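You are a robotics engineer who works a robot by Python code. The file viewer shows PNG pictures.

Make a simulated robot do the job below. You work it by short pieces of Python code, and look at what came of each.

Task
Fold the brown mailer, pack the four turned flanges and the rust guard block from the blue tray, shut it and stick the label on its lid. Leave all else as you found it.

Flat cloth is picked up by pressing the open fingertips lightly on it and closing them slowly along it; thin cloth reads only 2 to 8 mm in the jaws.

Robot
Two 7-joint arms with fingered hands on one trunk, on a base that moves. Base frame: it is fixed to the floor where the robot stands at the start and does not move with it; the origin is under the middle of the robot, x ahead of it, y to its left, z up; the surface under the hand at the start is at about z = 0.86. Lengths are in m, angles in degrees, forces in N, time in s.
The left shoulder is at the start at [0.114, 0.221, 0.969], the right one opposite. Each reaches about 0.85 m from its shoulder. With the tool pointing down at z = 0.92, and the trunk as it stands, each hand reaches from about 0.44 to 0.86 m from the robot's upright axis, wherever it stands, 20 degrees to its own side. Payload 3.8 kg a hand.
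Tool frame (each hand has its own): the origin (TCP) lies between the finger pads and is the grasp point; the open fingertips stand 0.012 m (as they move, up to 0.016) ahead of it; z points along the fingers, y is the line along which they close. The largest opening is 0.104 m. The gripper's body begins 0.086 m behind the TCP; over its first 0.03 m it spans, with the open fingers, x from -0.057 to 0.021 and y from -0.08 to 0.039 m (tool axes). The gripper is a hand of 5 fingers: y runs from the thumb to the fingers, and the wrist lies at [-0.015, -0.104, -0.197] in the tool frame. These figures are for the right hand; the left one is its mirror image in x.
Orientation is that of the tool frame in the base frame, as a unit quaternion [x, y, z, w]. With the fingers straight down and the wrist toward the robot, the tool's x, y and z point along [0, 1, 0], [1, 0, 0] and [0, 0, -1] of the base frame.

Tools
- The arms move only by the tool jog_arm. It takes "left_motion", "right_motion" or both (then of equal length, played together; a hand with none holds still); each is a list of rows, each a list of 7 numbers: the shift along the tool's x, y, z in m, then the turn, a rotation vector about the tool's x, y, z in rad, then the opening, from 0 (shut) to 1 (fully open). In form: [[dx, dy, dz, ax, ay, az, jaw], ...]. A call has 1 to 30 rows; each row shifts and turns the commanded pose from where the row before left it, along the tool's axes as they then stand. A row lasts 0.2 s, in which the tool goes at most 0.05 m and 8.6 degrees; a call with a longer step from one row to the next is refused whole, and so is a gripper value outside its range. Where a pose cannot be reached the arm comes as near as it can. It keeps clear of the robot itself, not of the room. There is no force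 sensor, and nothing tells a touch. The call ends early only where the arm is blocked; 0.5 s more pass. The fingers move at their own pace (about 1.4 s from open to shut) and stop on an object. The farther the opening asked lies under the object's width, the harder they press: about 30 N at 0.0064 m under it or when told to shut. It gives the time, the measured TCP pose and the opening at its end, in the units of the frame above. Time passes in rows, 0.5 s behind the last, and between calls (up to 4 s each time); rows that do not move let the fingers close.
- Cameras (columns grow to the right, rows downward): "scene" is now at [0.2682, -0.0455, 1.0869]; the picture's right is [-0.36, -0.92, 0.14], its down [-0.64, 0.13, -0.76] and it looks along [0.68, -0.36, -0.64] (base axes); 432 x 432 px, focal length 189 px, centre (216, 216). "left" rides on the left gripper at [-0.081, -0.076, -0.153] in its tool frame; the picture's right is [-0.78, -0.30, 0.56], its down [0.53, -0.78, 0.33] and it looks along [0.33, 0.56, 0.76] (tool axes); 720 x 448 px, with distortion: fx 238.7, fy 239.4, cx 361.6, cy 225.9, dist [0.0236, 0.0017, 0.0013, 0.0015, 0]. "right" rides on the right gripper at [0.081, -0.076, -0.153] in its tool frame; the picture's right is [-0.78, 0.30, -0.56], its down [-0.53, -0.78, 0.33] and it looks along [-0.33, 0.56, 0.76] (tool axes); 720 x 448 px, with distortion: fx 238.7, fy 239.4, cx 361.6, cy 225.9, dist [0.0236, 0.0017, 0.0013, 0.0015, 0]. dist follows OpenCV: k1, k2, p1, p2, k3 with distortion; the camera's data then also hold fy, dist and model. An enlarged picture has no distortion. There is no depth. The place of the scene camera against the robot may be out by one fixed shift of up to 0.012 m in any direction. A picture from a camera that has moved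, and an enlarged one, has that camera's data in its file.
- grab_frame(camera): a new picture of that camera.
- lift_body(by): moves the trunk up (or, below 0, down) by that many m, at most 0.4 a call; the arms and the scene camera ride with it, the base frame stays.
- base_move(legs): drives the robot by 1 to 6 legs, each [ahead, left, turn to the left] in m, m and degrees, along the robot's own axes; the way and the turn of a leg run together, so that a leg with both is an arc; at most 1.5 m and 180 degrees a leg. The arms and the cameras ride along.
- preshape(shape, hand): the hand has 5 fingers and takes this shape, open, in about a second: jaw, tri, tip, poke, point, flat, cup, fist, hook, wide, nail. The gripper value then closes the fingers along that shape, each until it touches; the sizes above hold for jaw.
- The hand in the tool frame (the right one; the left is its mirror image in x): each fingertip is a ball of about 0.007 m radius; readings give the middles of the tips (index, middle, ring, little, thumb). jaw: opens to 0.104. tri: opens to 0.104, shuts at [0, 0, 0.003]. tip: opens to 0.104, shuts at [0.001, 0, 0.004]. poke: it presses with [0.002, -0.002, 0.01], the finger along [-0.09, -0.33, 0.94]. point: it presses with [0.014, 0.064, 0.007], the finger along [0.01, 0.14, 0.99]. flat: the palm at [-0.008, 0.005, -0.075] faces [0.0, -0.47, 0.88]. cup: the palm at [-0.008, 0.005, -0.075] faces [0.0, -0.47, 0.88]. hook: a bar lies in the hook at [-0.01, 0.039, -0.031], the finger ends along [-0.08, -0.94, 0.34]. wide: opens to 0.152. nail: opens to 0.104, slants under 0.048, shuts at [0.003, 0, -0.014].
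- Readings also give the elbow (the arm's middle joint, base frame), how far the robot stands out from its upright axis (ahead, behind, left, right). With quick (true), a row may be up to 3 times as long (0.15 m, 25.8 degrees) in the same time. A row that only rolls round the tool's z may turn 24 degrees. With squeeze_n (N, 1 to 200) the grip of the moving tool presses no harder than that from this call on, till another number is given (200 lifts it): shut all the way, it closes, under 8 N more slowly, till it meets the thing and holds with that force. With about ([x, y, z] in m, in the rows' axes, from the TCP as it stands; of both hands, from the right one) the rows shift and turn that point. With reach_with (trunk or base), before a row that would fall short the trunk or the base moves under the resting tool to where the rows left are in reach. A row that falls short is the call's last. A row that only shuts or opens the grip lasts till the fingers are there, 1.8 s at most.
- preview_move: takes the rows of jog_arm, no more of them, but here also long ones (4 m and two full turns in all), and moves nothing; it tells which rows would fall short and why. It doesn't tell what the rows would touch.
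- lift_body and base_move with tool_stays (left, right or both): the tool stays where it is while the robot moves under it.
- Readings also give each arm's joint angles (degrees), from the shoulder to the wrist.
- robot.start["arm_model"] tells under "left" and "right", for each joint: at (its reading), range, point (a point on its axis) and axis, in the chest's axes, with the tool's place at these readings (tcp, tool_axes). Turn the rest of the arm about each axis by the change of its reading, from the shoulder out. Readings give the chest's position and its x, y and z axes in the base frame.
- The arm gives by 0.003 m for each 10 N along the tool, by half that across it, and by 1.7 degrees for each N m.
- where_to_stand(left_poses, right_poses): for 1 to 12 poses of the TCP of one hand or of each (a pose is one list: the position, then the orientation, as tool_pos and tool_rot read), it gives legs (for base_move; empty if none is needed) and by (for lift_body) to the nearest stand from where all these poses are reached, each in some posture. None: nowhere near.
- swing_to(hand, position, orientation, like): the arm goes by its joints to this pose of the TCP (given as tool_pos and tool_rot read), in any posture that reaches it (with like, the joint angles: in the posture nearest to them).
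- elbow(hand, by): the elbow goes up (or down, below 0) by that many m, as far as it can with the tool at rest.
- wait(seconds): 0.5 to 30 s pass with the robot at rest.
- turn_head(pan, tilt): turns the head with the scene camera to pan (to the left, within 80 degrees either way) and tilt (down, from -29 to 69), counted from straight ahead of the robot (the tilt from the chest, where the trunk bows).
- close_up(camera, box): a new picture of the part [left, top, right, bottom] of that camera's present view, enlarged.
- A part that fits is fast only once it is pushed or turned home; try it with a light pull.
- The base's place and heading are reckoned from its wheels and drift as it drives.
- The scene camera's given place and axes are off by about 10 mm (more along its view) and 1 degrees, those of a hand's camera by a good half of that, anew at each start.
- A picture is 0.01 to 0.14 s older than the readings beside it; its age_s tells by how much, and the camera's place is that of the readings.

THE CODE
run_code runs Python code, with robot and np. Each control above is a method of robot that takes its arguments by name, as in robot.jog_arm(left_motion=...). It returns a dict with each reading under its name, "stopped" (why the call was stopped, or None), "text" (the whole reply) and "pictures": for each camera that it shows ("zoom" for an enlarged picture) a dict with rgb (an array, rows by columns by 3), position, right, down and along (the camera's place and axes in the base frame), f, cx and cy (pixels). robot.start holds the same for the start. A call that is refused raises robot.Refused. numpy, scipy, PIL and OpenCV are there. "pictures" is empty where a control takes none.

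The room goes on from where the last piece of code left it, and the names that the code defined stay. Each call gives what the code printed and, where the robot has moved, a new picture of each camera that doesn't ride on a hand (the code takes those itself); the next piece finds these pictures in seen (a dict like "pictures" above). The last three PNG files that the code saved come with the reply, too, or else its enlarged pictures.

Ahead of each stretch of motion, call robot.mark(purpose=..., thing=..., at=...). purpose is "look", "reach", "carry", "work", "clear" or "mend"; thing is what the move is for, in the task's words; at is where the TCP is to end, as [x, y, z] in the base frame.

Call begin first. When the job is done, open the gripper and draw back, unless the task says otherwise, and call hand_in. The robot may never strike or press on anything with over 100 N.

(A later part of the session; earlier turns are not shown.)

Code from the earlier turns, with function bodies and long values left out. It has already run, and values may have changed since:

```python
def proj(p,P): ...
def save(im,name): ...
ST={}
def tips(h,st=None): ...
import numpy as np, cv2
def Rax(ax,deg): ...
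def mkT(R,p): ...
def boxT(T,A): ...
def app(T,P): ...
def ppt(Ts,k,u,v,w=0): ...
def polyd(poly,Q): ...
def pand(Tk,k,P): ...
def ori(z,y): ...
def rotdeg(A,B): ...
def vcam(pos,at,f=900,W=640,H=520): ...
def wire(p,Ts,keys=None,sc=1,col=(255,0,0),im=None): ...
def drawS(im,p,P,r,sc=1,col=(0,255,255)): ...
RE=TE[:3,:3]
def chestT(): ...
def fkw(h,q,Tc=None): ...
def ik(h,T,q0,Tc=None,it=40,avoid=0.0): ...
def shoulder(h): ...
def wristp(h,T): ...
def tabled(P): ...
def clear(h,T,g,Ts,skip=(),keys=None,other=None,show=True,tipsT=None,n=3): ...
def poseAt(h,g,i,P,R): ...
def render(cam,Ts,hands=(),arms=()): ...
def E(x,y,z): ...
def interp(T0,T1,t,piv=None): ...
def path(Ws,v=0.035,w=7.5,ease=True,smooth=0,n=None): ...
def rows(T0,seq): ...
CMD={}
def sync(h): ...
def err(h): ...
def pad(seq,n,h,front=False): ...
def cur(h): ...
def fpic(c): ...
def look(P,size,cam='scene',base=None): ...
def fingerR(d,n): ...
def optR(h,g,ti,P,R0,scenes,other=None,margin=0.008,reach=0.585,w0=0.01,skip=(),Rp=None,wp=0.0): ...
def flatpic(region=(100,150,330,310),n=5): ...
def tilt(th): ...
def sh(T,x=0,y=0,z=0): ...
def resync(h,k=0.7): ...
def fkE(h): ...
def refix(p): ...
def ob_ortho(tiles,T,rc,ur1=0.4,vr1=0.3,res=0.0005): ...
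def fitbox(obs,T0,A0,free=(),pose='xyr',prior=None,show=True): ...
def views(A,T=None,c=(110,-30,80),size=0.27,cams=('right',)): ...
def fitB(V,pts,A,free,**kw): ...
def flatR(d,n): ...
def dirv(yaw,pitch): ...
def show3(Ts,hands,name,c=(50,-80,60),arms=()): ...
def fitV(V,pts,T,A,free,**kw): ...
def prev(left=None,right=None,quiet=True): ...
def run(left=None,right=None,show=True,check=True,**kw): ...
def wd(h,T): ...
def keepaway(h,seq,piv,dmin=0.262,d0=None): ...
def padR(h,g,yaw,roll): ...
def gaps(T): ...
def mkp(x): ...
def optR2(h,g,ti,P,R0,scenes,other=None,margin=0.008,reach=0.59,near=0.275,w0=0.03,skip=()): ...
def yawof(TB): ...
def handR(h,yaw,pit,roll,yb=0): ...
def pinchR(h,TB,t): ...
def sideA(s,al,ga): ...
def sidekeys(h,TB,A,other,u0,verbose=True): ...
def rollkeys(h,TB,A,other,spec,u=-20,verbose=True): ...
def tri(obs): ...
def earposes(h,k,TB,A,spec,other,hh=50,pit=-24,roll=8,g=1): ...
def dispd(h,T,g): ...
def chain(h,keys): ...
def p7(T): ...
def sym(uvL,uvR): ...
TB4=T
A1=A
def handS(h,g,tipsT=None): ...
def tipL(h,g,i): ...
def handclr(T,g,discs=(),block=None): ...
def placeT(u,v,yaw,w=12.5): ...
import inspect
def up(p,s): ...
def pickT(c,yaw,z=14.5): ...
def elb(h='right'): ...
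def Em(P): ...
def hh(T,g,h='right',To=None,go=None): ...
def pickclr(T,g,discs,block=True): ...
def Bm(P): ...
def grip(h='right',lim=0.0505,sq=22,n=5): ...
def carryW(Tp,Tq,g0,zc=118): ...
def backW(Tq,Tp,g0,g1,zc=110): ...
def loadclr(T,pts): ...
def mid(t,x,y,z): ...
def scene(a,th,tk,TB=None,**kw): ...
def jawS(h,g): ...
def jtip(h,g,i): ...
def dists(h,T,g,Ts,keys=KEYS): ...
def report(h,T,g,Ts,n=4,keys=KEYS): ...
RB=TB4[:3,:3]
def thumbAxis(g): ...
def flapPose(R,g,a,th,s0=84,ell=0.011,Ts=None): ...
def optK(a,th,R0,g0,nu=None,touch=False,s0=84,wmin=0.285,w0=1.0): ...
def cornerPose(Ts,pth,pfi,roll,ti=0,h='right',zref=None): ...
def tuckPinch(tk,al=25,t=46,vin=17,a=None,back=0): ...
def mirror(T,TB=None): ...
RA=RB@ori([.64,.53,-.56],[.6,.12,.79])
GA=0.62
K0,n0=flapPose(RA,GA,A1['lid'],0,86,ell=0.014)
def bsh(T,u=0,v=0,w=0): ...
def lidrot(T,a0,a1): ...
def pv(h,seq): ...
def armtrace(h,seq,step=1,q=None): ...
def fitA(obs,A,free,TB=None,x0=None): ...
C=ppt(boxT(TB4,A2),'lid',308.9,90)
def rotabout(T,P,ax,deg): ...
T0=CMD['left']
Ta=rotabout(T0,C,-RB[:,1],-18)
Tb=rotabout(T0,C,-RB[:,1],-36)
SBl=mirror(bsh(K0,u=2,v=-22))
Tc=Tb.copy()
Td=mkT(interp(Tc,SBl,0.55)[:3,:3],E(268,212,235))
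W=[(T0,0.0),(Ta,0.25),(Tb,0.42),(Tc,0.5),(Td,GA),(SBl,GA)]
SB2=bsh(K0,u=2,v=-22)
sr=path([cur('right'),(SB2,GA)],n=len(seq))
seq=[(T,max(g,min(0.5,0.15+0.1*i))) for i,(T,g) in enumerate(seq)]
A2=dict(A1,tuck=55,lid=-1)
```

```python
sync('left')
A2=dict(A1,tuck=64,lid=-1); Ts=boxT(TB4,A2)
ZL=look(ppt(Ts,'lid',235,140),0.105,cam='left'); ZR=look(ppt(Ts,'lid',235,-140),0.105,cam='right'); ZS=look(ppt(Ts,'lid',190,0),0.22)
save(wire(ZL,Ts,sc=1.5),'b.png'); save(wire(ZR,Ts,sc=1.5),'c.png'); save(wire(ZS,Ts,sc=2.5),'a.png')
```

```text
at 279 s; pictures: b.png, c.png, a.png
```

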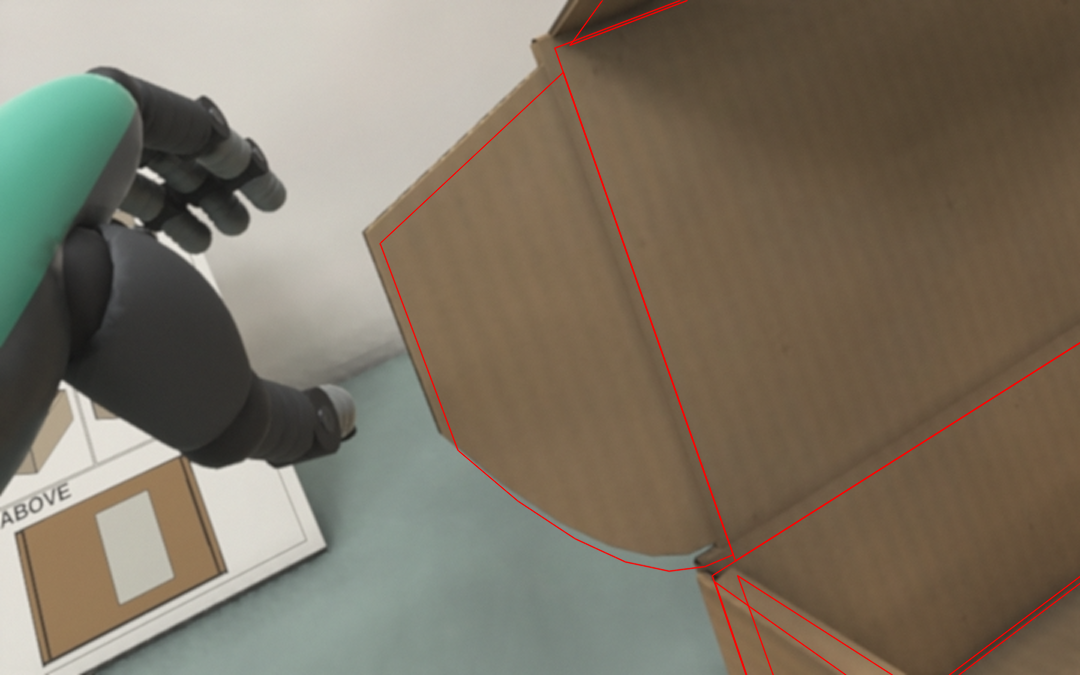

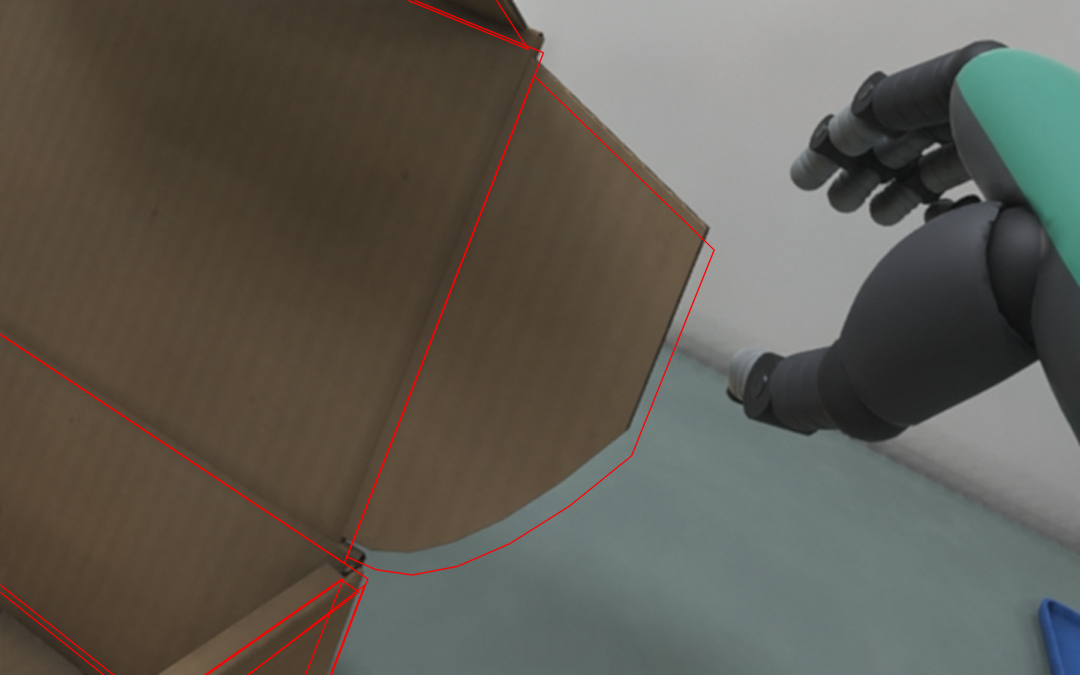

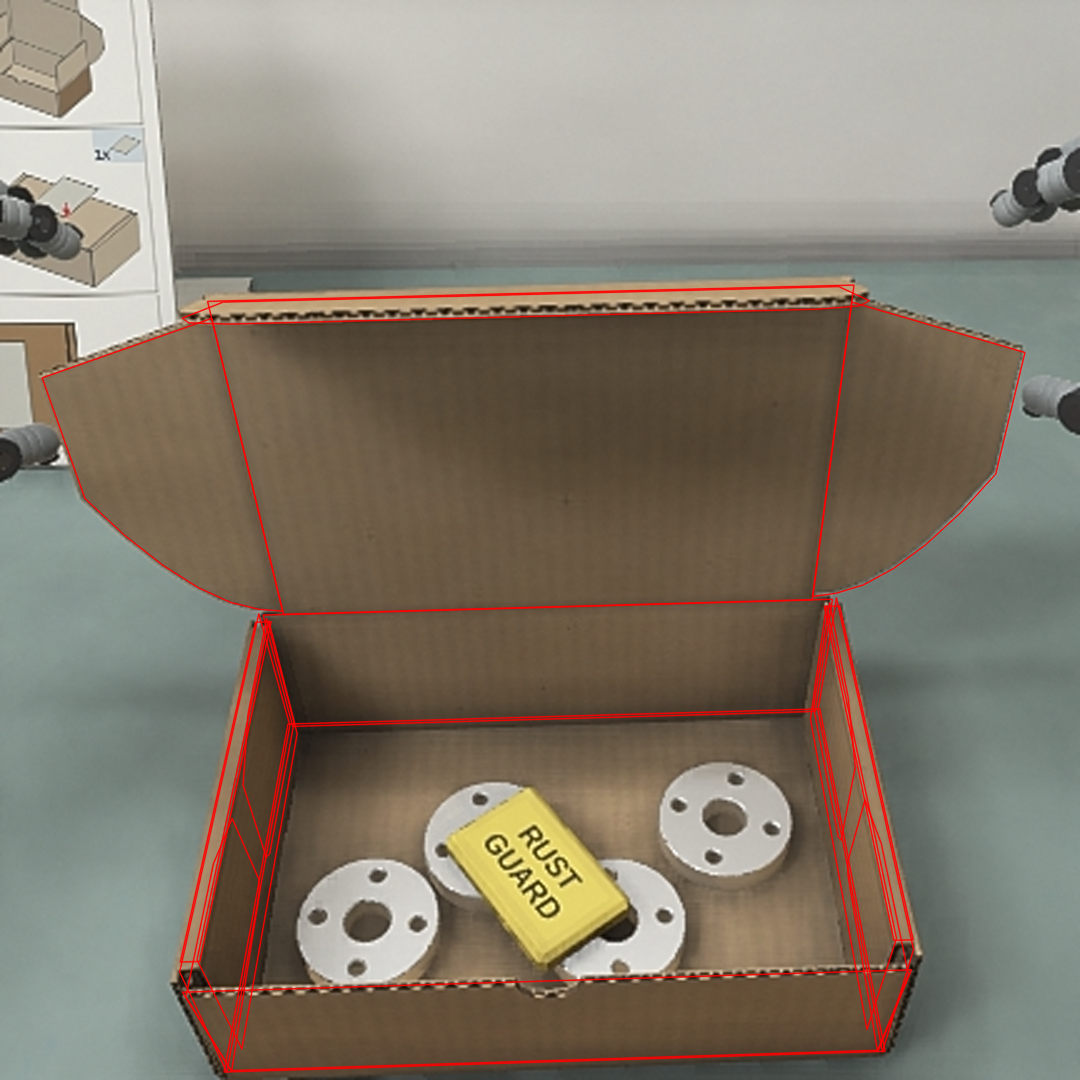

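```python
from scipy.optimize import least_squares
def fitOff(p,s,obs,Ts,prior=0.5):
    def res(x):
        return np.r_[np.concatenate([np.array(proj(p,ppt(Ts,*q)+RB@x/1000)).ravel()[:2]*s-np.array(uv) for uv,q in obs]),prior*x]
    r=least_squares(res,[0.,0,0],diff_step=None,x_scale=1.0); print(np.round(r.x,1),np.round(r.fun[:-3])); return r.x
oL_=fitOff(ZL,1.5,[((363,232),('DL',278.8,178)),((439,432),('DL',221.7,178)),((534,42),('lid',308.9,112.2)),((717,545),('DL',157,112.2))],Ts)
oR_=fitOff(ZR,1.5,[((707,229),('DR',278.8,-178)),((627,428),('DR',221.7,-178)),((541,37),('lid',308.9,-112.2)),((343,541),('DR',157,-112.2))],Ts)
print(ST['left_fingertips'],ST['right_fingertips'])
print(np.round(jtip('left',GA,4)*1000,1),np.round(jtip('right',GA,4)*1000,1))
for h in ('left','right'): print(h,Bm(tips(h)[4]))
```

```text
[2.5 2.4 3.6] [-0.  0.  1.  5.  3. -2. -3. -3.]
[0.8 3.4 3.9] [ 1.  1. -1.  6. -2. -2.  1. -5.]
[[-0.0064, 0.0395, 0.0043], [0.0116, 0.0388, 0.0044], [0.0277, 0.0387, -0.0002], [0.0434, 0.0413, -0.0123], [0.0, -0.0407, 0.0032]] [[0.0058, 0.0376, 0.004], [-0.0112, 0.038, 0.0039], [-0.0265, 0.0406, -0.001], [-0.0435, 0.042, -0.0121], [-0.0002, -0.0367, 0.0035]]
[ -0.  -39.6   2.4] [  0.  -39.6   2.4]
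left [107.5 200.6 149.4]
right [ 109.6 -199.7  160.3]
at 279 s; pictures: none, as the robot has not moved
```

```python
TB5=bsh(TB4,1.5,2.9,3.7); OFF5=TB5[:3,3]-TB4[:3,3]
def both(T,TB=None):
    """pose planned for the right hand on TB4 -> (left,right) on TB5"""
    L=mirror(T).copy(); R=T.copy(); L[:3,3]+=OFF5; R[:3,3]+=OFF5; return L,R
TKA=64
def facePose(R,g,a,th,s0,d):
    Ts=scene(a,th,TKA); S,N=jawS('right',g); m=np.isin(N,['thT','th2','th1']); lo,hi=4,25
    for _ in range(14):
        h=(lo+hi)/2; T=mkT(R,ppt(Ts,'DR',155+s0,-112.2-d,-h)-R@jtip('right',g,4))
        if (pand(Ts['DR'],'DR',app(T,S[m,:3]))-S[m,3]).min()<0: lo=h
        else: hi=h
    return T
Ts5=scene(0,93,TKA)
K5,G5=cornerPose(Ts5,ppt(Ts5,'DR',155+88,-112.2-46,-8.6),ppt(Ts5,'lid',276,-80,-8.6),57); print(G5)
S2a=[]
for a,th,ell in ((-1,0,0.015),(3,3,0.014),(7,7,0.013),(7,14,0.012),(5,22,0.012),(3,30,0.011),(1,38,0.011),(0,45,0.011)):
    T,n_=flapPose(RA,GA,a,th,86,ell=ell,Ts=scene(a,th,TKA)); S2a.append((T,GA,a,th))
    Ts=scene(a,th,TKA); print(a,th,np.round(app(np.linalg.inv(Ts['DR']),app(T,jtip('right',GA,4)))*1000+[-155,112.2,0]),Bm(app(T,jtip('right',GA,4))),report('right',T,GA,Ts,4))
S2b=[]
for k in np.linspace(0,1,10)[1:]:
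    th=45+48*k; R=interp(mkT(RA,np.zeros(3)),K5,k)[:3,:3]; g=GA+(G5-GA)*k**2; T=facePose(R,g,0,th,86+2*k,56.5-10.5*k); S2b.append((T,g,0,th))
    print(round(th),Bm(app(T,jtip('right',g,4))),Bm(app(T,jtip('right',g,0))),report('right',T,g,scene(0,th,TKA),5))
S3=[(lidrot(K5,0,a),G5,a,93) for a in (5,12,19,26,33,40,46)]
allk=S2a+S2b+S3
for i,h in enumerate(('left','right')):
    seq=[(both(T)[i],g) for T,g,a,th in allk]; armtrace(h,seq,4); pv(h,seq)
```

```text
0.5703126304773485
-1 0 [ 86. -66. -18.] [ 102.1 -177.7  158.8] DR/th2:-1 DR/th1:1 DR/thT:9 DR/th0:17 tab 153 wd 0.384
3 3 [ 86. -65. -17.] [  91.8 -177.7  159.9] DR/th2:-1 DR/th1:1 DR/thT:8 DR/th0:16 tab 154 wd 0.374
7 7 [ 86. -64. -16.] [  80.4 -177.4  159.8] DR/th2:-1 DR/th1:1 DR/thT:7 DR/th0:15 tab 154 wd 0.364
7 14 [ 86. -63. -15.] [  71.7 -176.4  158.9] DR/th2:-1 DR/th1:2 DR/thT:6 DR/th0:16 tab 153 wd 0.356
5 22 [ 86. -61. -14.] [  66.  -173.7  158.6] DR/th2:-1 DR/th1:2 DR/thT:6 DR/th0:17 tab 153 wd 0.351
3 30 [ 86. -60. -13.] [  60.  -170.3  158.8] DR/th2:-0 DR/th1:3 DR/thT:5 DR/th0:19 tab 153 wd 0.345
1 38 [ 86. -58. -12.] [  55.4 -165.3  159.5] DR/th2:0 DR/th1:4 DR/thT:4 DR/th0:19 tab 154 wd 0.339
0 45 [ 86. -57. -11.] [  51.  -159.9  160.1] DR/th2:0 DR/thT:3 DR/th1:4 DR/th0:20 tab 155 wd 0.334
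50 [  46.8 -154.3  160.4] [  94.8 -137.8  220.6] DR/th2:0 DR/thT:1 DR/th1:4 DR/idxT:18 DR/th0:19 tab 155 wd 0.342
56 [  43.5 -149.2  160.7] [  94.3 -130.7  217.7] DR/thT:0 DR/th2:1 DR/th1:5 DR/idxT:13 lid/idxT:13 tab 155 wd 0.353
61 [  41.3 -144.7  161. ] [  94.4 -123.9  214.5] DR/thT:0 DR/th2:2 lid/idxT:7 DR/idxT:7 DR/th1:7 tab 156 wd 0.368
66 [  39.5 -140.2  161.2] [  94.4 -116.8  211.1] DR/thT:0 lid/idxT:3 DR/idxT:3 DR/th2:4 lid/idx2:4 tab 156 wd 0.384
72 [  38.2 -135.5  161.5] [  94.3 -109.4  207.7] DR/thT:0 lid/idx2:0 DR/idx2:0 lid/idxT:2 DR/idxT:2 tab 156 wd 0.401
77 [  37.4 -130.9  161.7] [  94.  -102.   204.3] lid/idx2:-0 DR/idx2:-0 DR/thT:0 lid/idxT:2 lid/idx1:3 tab 156 wd 0.420
82 [  37.  -126.4  161.9] [ 93.6 -94.5 200.8] DR/thT:0 DR/idx1:1 lid/idx1:1 lid/idx2:1 lid/idxT:1 tab 157 wd 0.439
88 [  37.  -121.9  162.2] [ 93.  -87.2 197.5] DR/thT:0 lid/idxT:1 lid/idx2:1 lid/idx1:3 DR/idx1:4 tab 157 wd 0.460
93 [  37.5 -117.6  162.4] [ 92.3 -80.  194.3] lid/idxT:-0 DR/thT:0 lid/idx2:2 lid/idx1:5 DR/th2:7 tab 157 wd 0.480
0 [ 17  68 -28 117 128   8 -49] 0.0002 elbow [-154.   468.6  244.3] wrist [127.3 298.  220.8]
4 [  4  72 -19 125 124  12 -45] 0.0001 elbow [-178.8  478.4  258.9] wrist [ 91.4 293.3 220.6]
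8 [  6  74 -21 126 129   9 -45] 0.0000 elbow [-175.9  482.1  270.8] wrist [ 87.2 287.6 229.5]
12 [ 25  69 -32 113 136 -21 -34] 0.0000 elbow [-140.1  470.   255.5] wrist [150.  313.5 242.1]
16 [ 41  55 -41  93 138 -50 -25] 0.0000 elbow [-79.4 431.1 225.3] wrist [229.8 316.4 227.3]
20 [ 20  57 -26 105 144 -44 -58] 0.0000 elbow [-135.9  442.4  204.1] wrist [168.3 315.2 196.6]
23 [  5  52 -16 108 145 -47 -85] 0.0000 elbow [-175.   428.6  173.2] wrist [133.9 314.5 156.2]
left ok
0 [ 13  48 -17 115  54 -11  10] 0.0001 elbow [-153.1 -450.4  165.4] wrist [ 139.5 -308.5  220.8]
4 [  3  47  -9 123  50 -13  11] 0.0000 elbow [-186.8 -448.   156. ] wrist [ 103.4 -305.2  220.6]
8 [  4  51 -12 125  56 -14  13] 0.0000 elbow [-182.6 -461.3  171.2] wrist [  98.9 -299.7  229.5]
12 [ 25  57 -27 111 115 -28 -20] 0.0001 elbow [-127.6 -476.2  209.7] wrist [ 162.7 -323.1  242.1]
16 [ 38  44 -33  90 125 -55 -19] 0.0000 elbow [ -66.9 -430.9  191.7] wrist [ 242.6 -322.8  227.3]
20 [ 20  45 -21 103 128 -50 -48] 0.0000 elbow [-126.4 -437.9  162. ] wrist [ 181.1 -324.   196.6]
23 [  8  40 -13 106 130 -53 -74] 0.0000 elbow [-168.1 -419.7  133. ] wrist [ 146.7 -324.7  156.2]
right ok
at 279 s; pictures: scene
```

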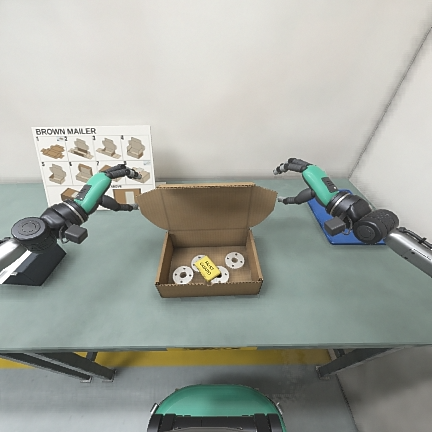

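```python
S2a=[]
for a,th,ell in ((-1,0,0.0125),(3,3,0.012),(7,7,0.0115),(7,14,0.011),(5,22,0.011),(3,30,0.011),(1,38,0.011),(0,45,0.011)):
    T,n_=flapPose(RA,GA,a,th,86,ell=ell,Ts=scene(a,th,TKA)); S2a.append((T,GA,a,th))
pre=[(bsh(S2a[0][0],u=5,v=-10),GA,0,0),(bsh(S2a[0][0],u=3,v=-1),GA,0,0)]
ks=pre+S2a
sl=[(both(T)[0],g) for T,g,a,th in ks]; sr=[(both(T)[1],g) for T,g,a,th in ks]
robot.mark(purpose='work',thing='fold both dust flaps',at=[float(x) for x in both(K5)[1][:3,3]])
r=run(left=sl,right=sr); print(elb('left'),elb('right')); print(ST['left_fingertips'][4],ST['right_fingertips'][4])
A2=dict(A1,tuck=64,lid=0,DL=45,DR=45)
V=views(A2,T=TB4,c=(240,-7,150),size=0.24,cams=('left','right'))
```

```text
every row is in reach
left off(E mm) [ 0.3 -1.1 -1.2] rot(E deg) [ 0.4  0.2 -0.3] grip 0.0654 [3.9, 73.8, -21.1, 128.1, 126.9, 15.8, -48.6]
right off(E mm) [ 1.  -0.2  0.9] rot(E deg) [-0.3  0.1  0.4] grip 0.064 [0.8, 45.8, -8.9, 126.1, 44.3, -14.5, 16.0]
[-177.  480.  271.] [-196. -443.  153.]
[-0.0016, -0.0412, 0.0025] [0.0021, -0.0416, 0.0034]
at 282 s; pictures: scene, a.png, b.png, c.png
```

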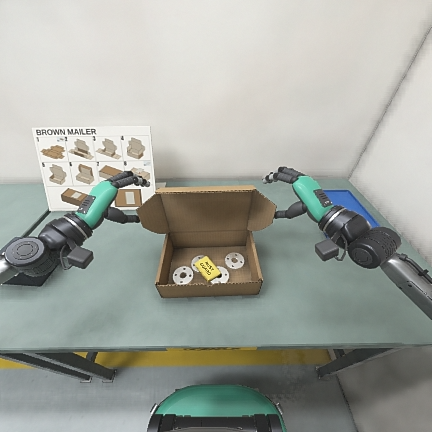

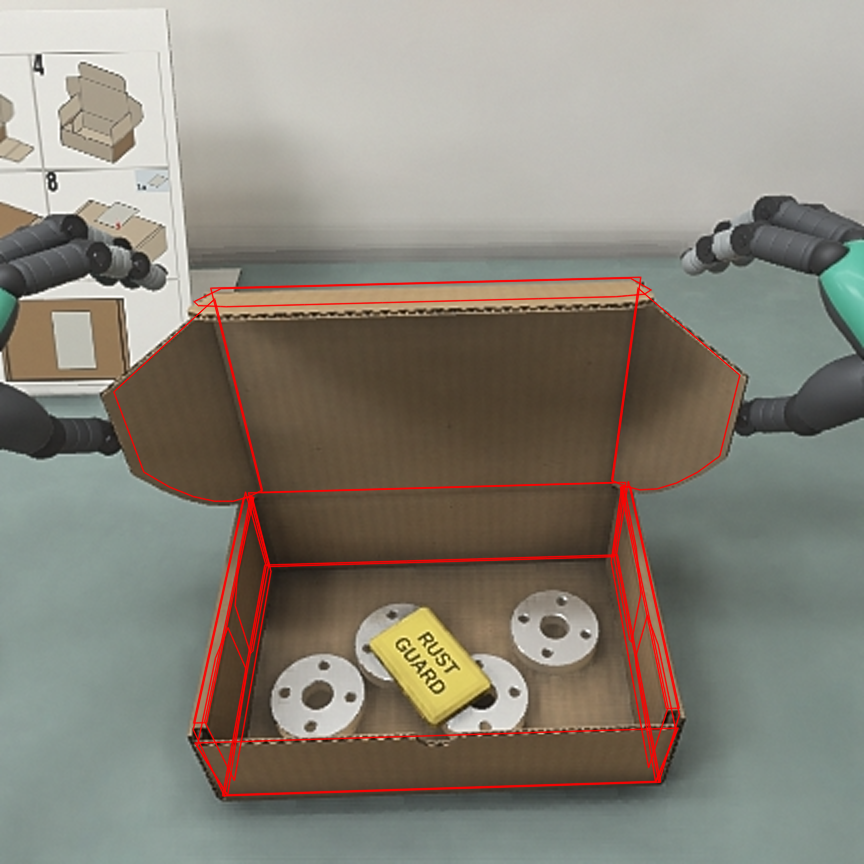

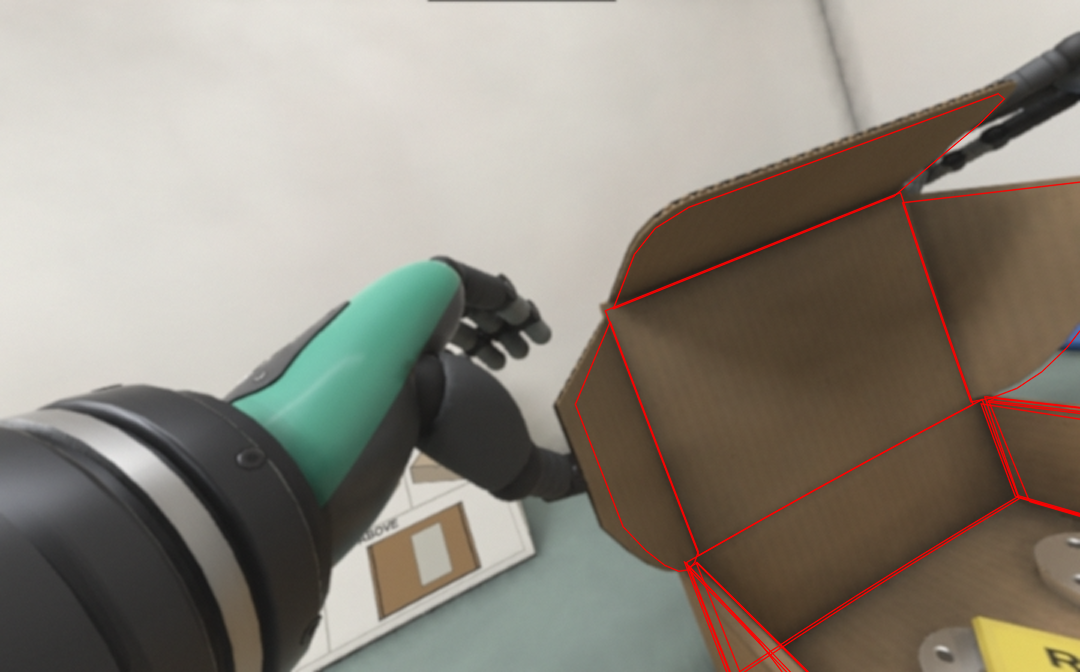

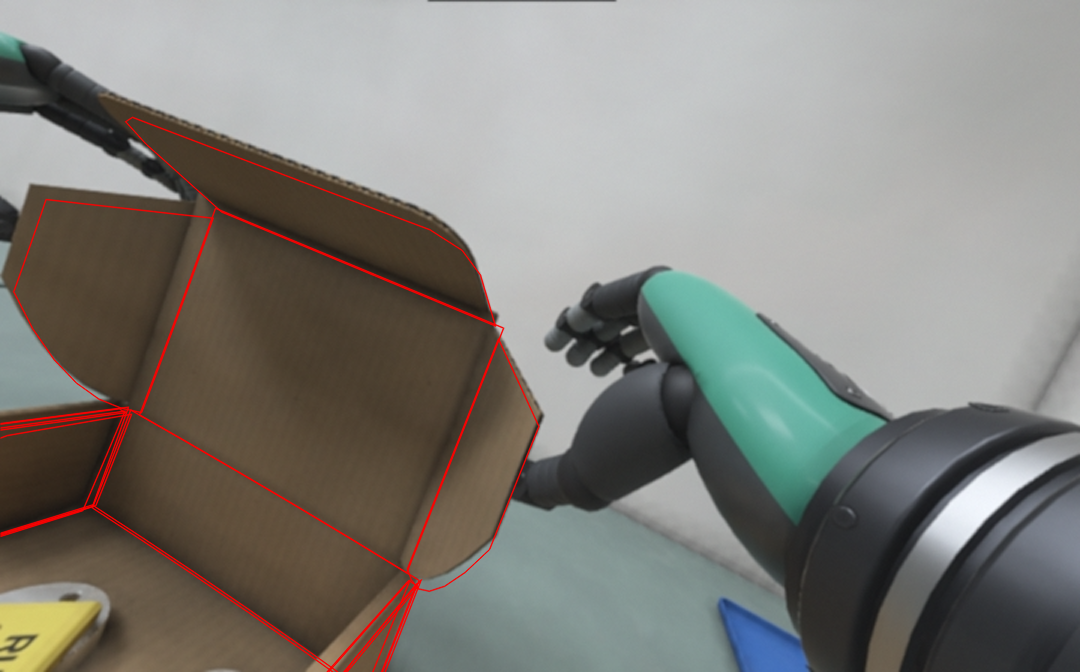

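```python
S2b=[]
for k in np.linspace(0,1,11)[1:]:
    th=45+48*k; R=interp(mkT(RA,np.zeros(3)),K5,k)[:3,:3]; g=GA+0.09*min(1,k*3) if k<0.75 else GA+0.09+(G5-GA-0.09)*(k-0.7)/0.3
    T=facePose(R,g,0,th,86+2*k,56.5-10.5*k); T=bsh(T,v=2.5*k); S2b.append((T,g,0,th))
    print(round(th),round(g,2),report('right',T,g,scene(0,th,TKA),4))
sl=[(both(T)[0],g) for T,g,a,th in S2b]; sr=[(both(T)[1],g) for T,g,a,th in S2b]
r=run(left=sl,right=sr); print(elb('left'),elb('right')); print(ST['left_fingertips'],ST['right_fingertips'])
A2=dict(A1,tuck=64,lid=0,DL=92,DR=92)
V=views(A2,T=TB4,c=(240,-7,150),size=0.22,cams=('left','right'))
```

```text
50 0.65 DR/th2:-0 DR/thT:1 DR/th1:3 DR/th0:18 tab 155 wd 0.342
55 0.67 DR/thT:-0 DR/th2:0 DR/th1:4 lid/idxT:15 tab 155 wd 0.352
59 0.7 DR/thT:-1 DR/th2:1 DR/th1:6 lid/idxT:11 tab 155 wd 0.365
64 0.71 DR/thT:-1 DR/th2:2 DR/th1:8 lid/idx2:9 tab 156 wd 0.379
69 0.71 DR/thT:-1 DR/th2:3 lid/idx2:7 DR/idx2:7 tab 156 wd 0.394
74 0.71 DR/thT:-1 DR/th2:4 lid/idx2:6 DR/idx2:6 tab 156 wd 0.411
79 0.71 DR/thT:-2 DR/th2:4 lid/idx1:6 DR/idx1:7 tab 156 wd 0.428
83 0.66 DR/thT:-2 DR/th2:4 lid/idx1:6 DR/idx1:6 tab 157 wd 0.445
88 0.62 DR/thT:-2 lid/idxT:4 lid/idx2:4 DR/th2:4 tab 157 wd 0.462
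93 0.57 DR/thT:-2 lid/idxT:-0 lid/idx2:2 DR/th2:4 tab 157 wd 0.479
every row is in reach
left off(E mm) [ 1.5 -1.  -1.1] rot(E deg) [ 0.2  0.3 -0.2] grip 0.06 [44.7, 56.6, -46.3, 92.8, 141.9, -48.2, -27.1]
right off(E mm) [ 0.8 -0.4 -0.6] rot(E deg) [-0.1 -0.1  0.2] grip 0.0584 [39.8, 44.6, -34.8, 90.4, 126.0, -54.5, -19.0]
[-78. 431. 236.] [ -63. -435.  193.]
[[-0.006, 0.0362, 0.0037], [0.0116, 0.0359, 0.0039], [0.0272, 0.0385, -0.0002], [0.0421, 0.0392, -0.0127], [-0.0002, -0.0385, 0.0034]] [[0.0056, 0.0358, 0.0033], [-0.0109, 0.0371, 0.0041], [-0.0267, 0.037, -0.0002], [-0.0421, 0.0391, -0.0127], [-0.0012, -0.0373, 0.0032]]
at 285 s; pictures: scene, a.png, b.png, c.png
```

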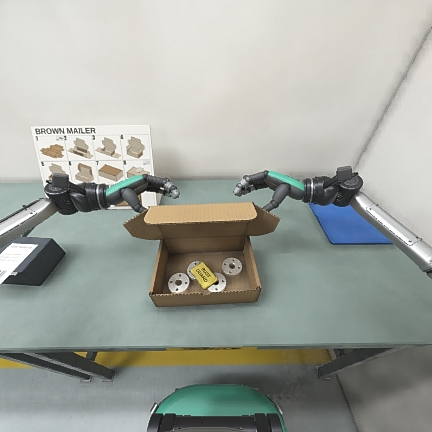

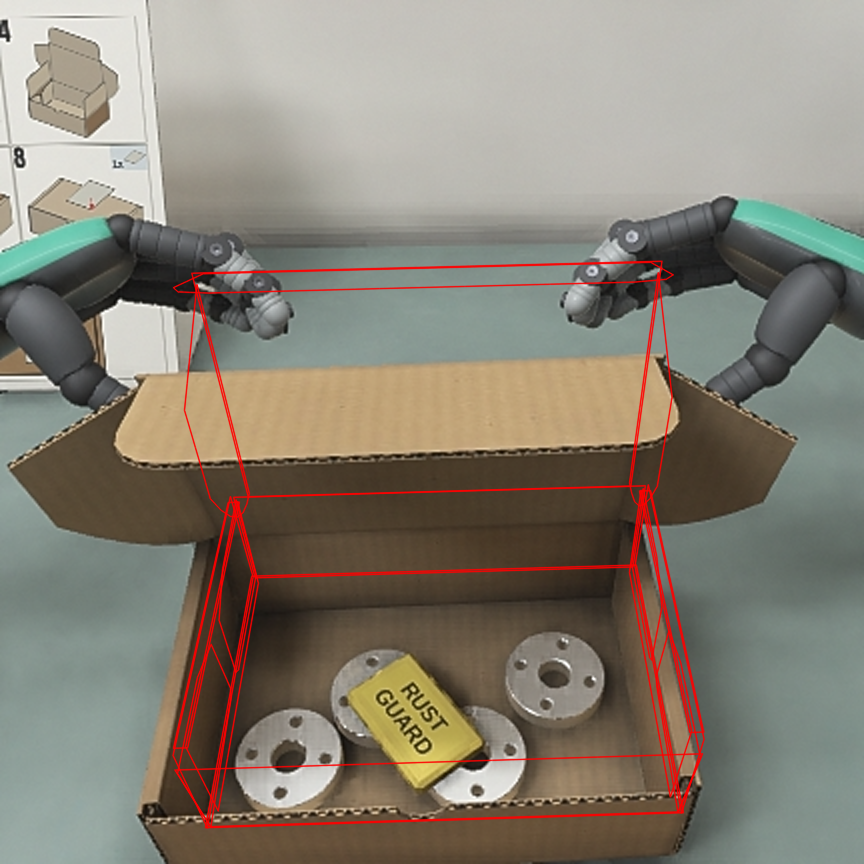

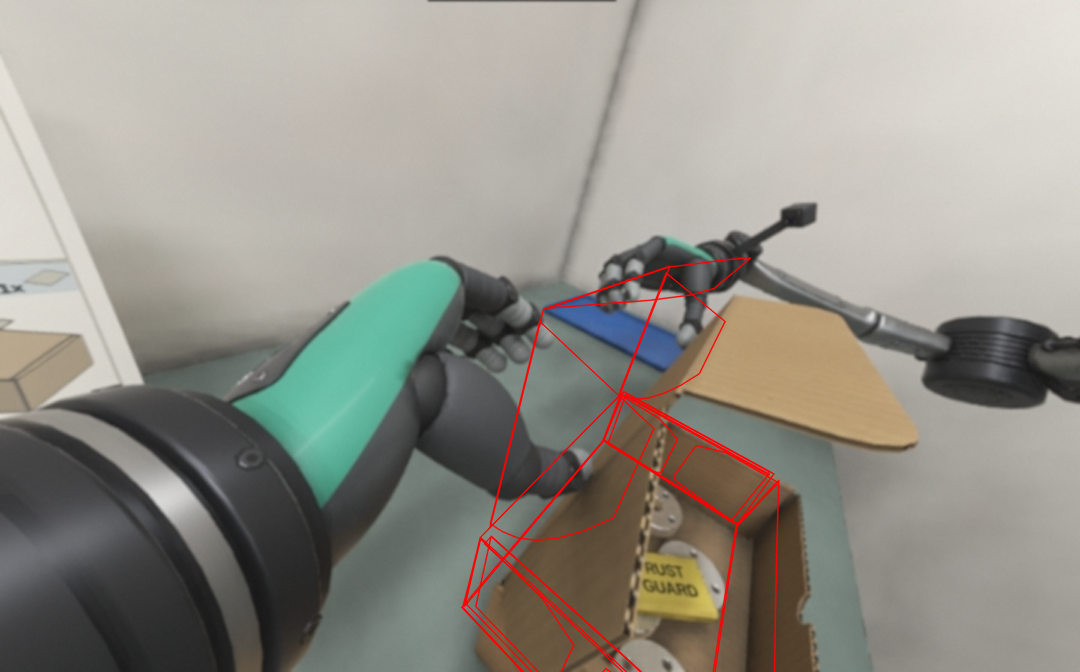

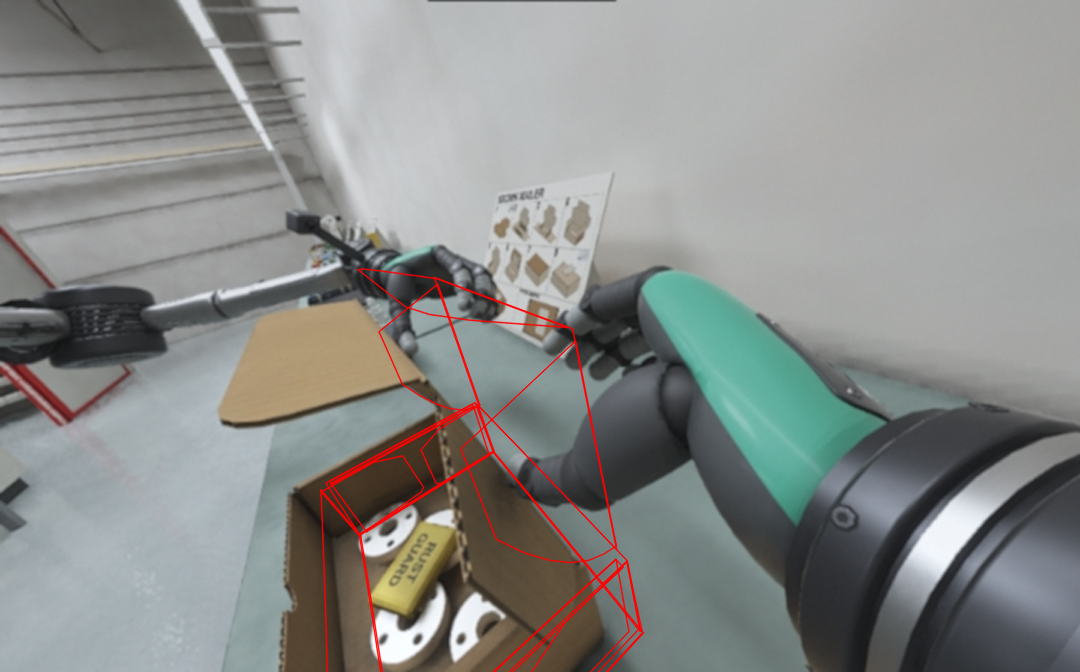

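```python
ZS=look(E(170,0,120),0.26); up(ZS,2.5).save('a.png')
zl=look(E(240,115,80),0.06,cam='left'); up(zl,1.5).save('b.png'); zr=look(E(240,-115,80),0.06,cam='right'); up(zr,1.5).save('c.png')
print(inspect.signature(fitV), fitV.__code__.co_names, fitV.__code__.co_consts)
```

```text
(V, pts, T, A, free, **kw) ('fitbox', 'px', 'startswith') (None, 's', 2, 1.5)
at 285 s; pictures: a.png, b.png, c.png
```

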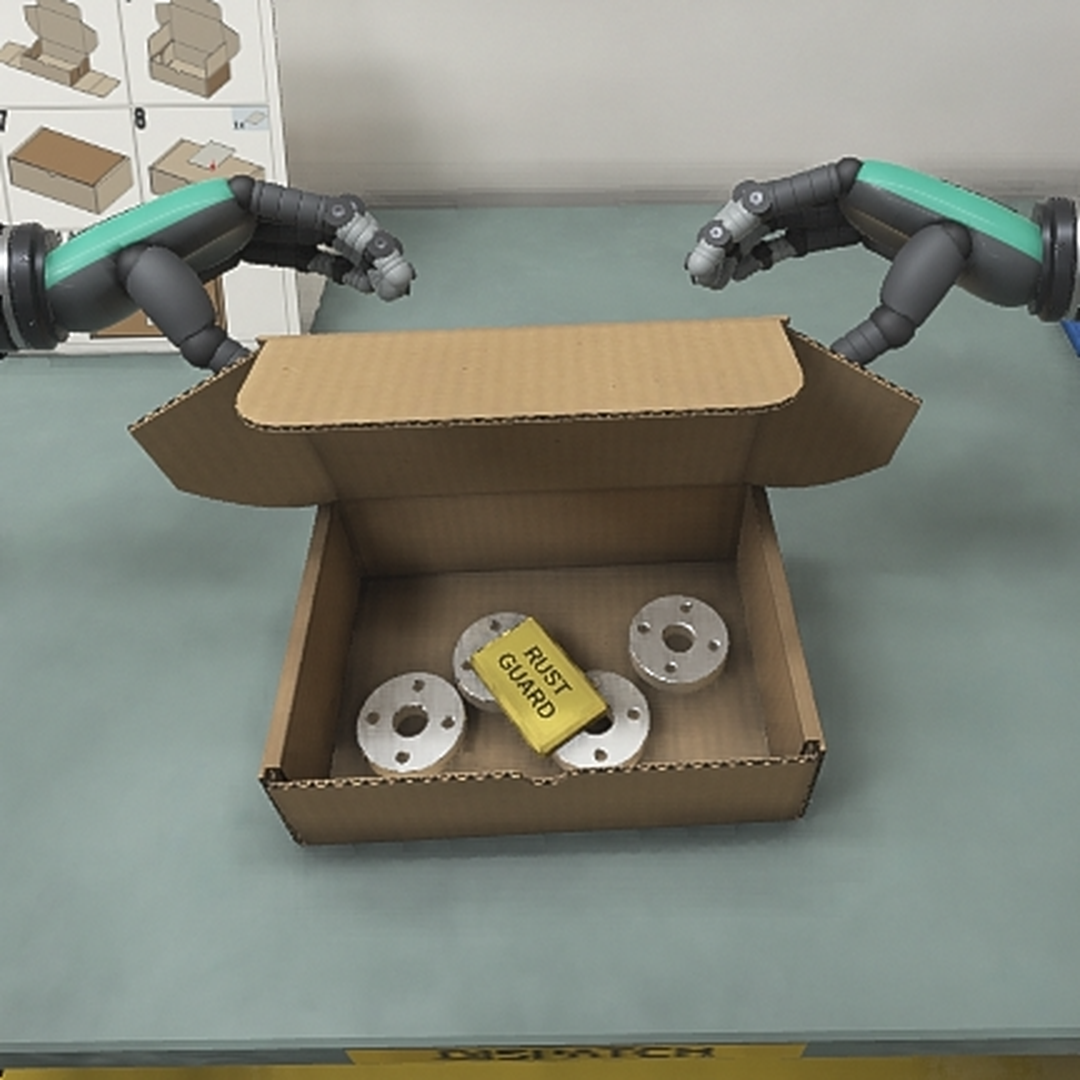

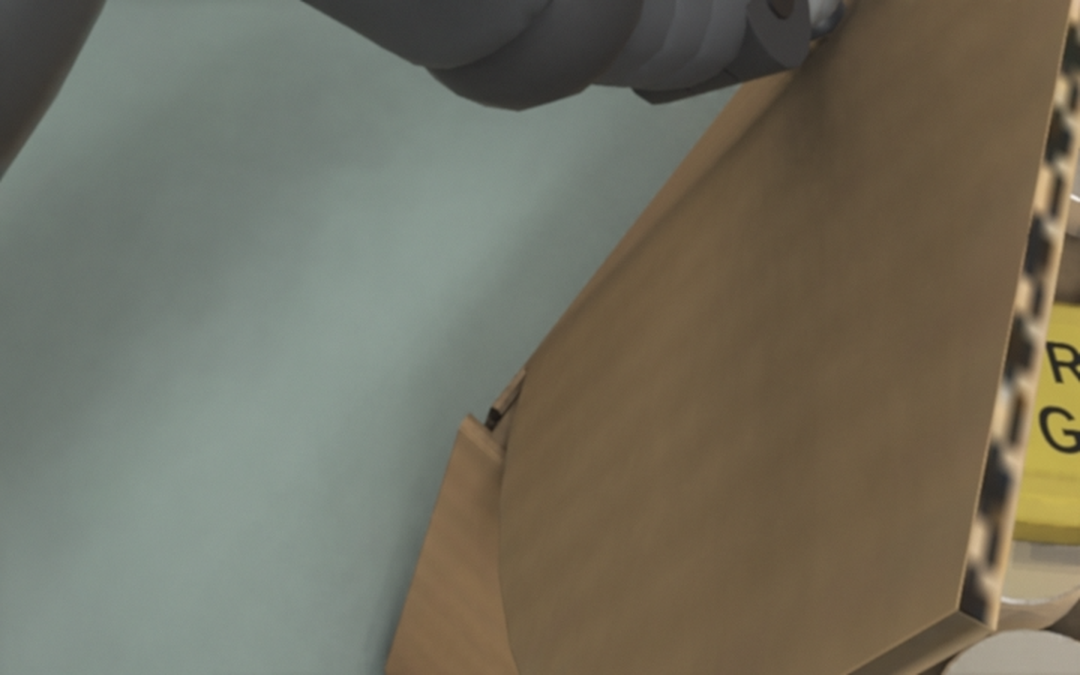

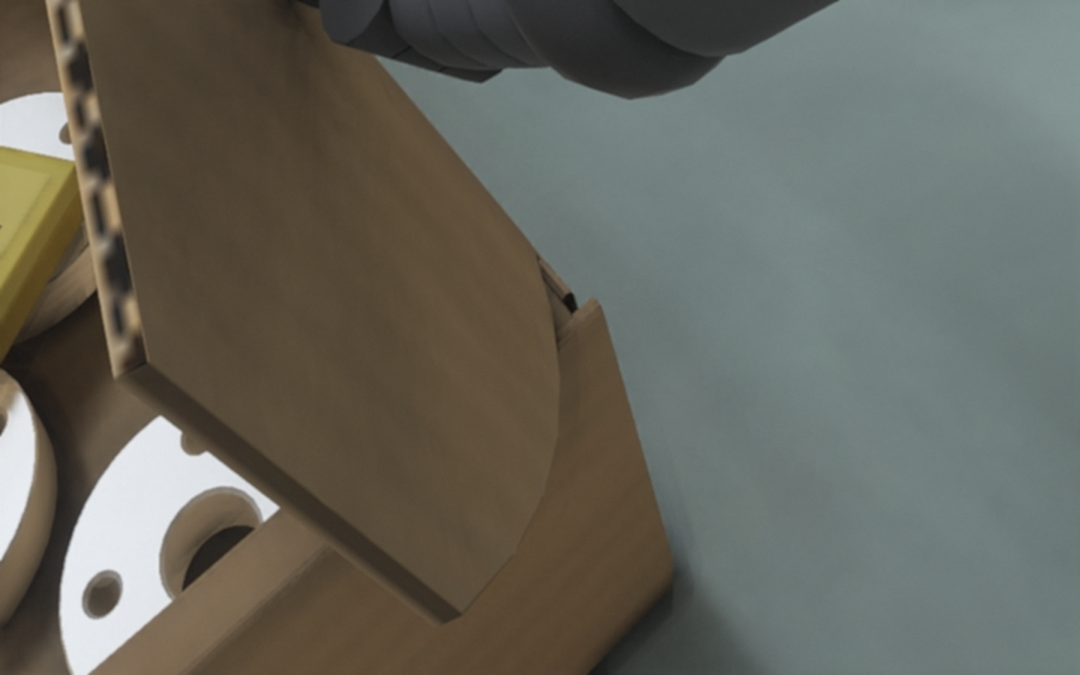

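```python
def fitAll(obs,TB,A,free,pose=True,w=None):
    def unpack(x):
        T=TB.copy()
        if pose: T=mkT(Rax([0,0,1],x[2])@TB[:3,:3],TB[:3,3]+RE@np.array([x[0],x[1],0])/1000)
        B=dict(A); B.update(zip(free,x[3:])); return T,B
    def res(x):
        T,B=unpack(x); T_=boxT(T,B)
        return np.r_[np.concatenate([(np.array(proj(p,ppt(T_,*q))).ravel()[:2]*s-np.array(uv)) for p,s,uv,q in obs]),1e-4*x[:3]]
    r=least_squares(res,[0,0,0]+[A.get(k,0) for k in free]); T,B=unpack(r.x)
    print(Em(T[:3,3]),'yaw %.1f'%yawof(T),{k:round(float(B[k]),1) for k in free},np.round(r.fun[:-3]).astype(int).tolist()); return T,B
o=[((130,429),('DL',278.8,178)),((179,491),('DL',221.7,178)),((921,402),('DR',278.8,-178)),((888,464),('DR',221.7,-178)),((258,341),('lid',308.9,112.2)),((787,319),('lid',308.9,-112.2)),
   ((337,500),('lid',157,112.2)),((749,484),('lid',157,-112.2)),((303,843),('base',-80.7,121)),((803,816),('base',-80.7,-121)),((272,783),('F',-154,120.8)),((817,756),('F',-154,-120.8)),((268,428),('tuck',378,87)),((770,409),('tuck',378,-87))]
TB6,A6=fitAll([(ZS,2.5,uv,q) for uv,q in o],TB4,dict(A1,lid=15,tuck=64,DL=30,DR=30),['lid','tuck','DL','DR'])
T6=boxT(TB6,A6)
for h,k in (('left','DL'),('right','DR')): print(np.round(app(np.linalg.inv(T6[k]),tips(h)[4]-OFF5)*1000,1))
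V=views(A6,T=TB6,c=(200,0,130),size=0.24,cams=('left','right'))
```

```text
[164.5   1.3   1.6] yaw 2.4 {'lid': 17.6, 'tuck': 59.4, 'DL': 20.4, 'DR': 23.3} [2, 3, 2, -4, -1, 2, -2, -3, 2, 4, 1, 4, 6, -8, -8, -10, 3, 2, -6, 2, -5, 8, 3, 6, 12, -1, -10, -3]
[243.9 102.   -4.2]
[ 244.7 -123.3   -8.8]
at 285 s; pictures: a.png, b.png, c.png
```

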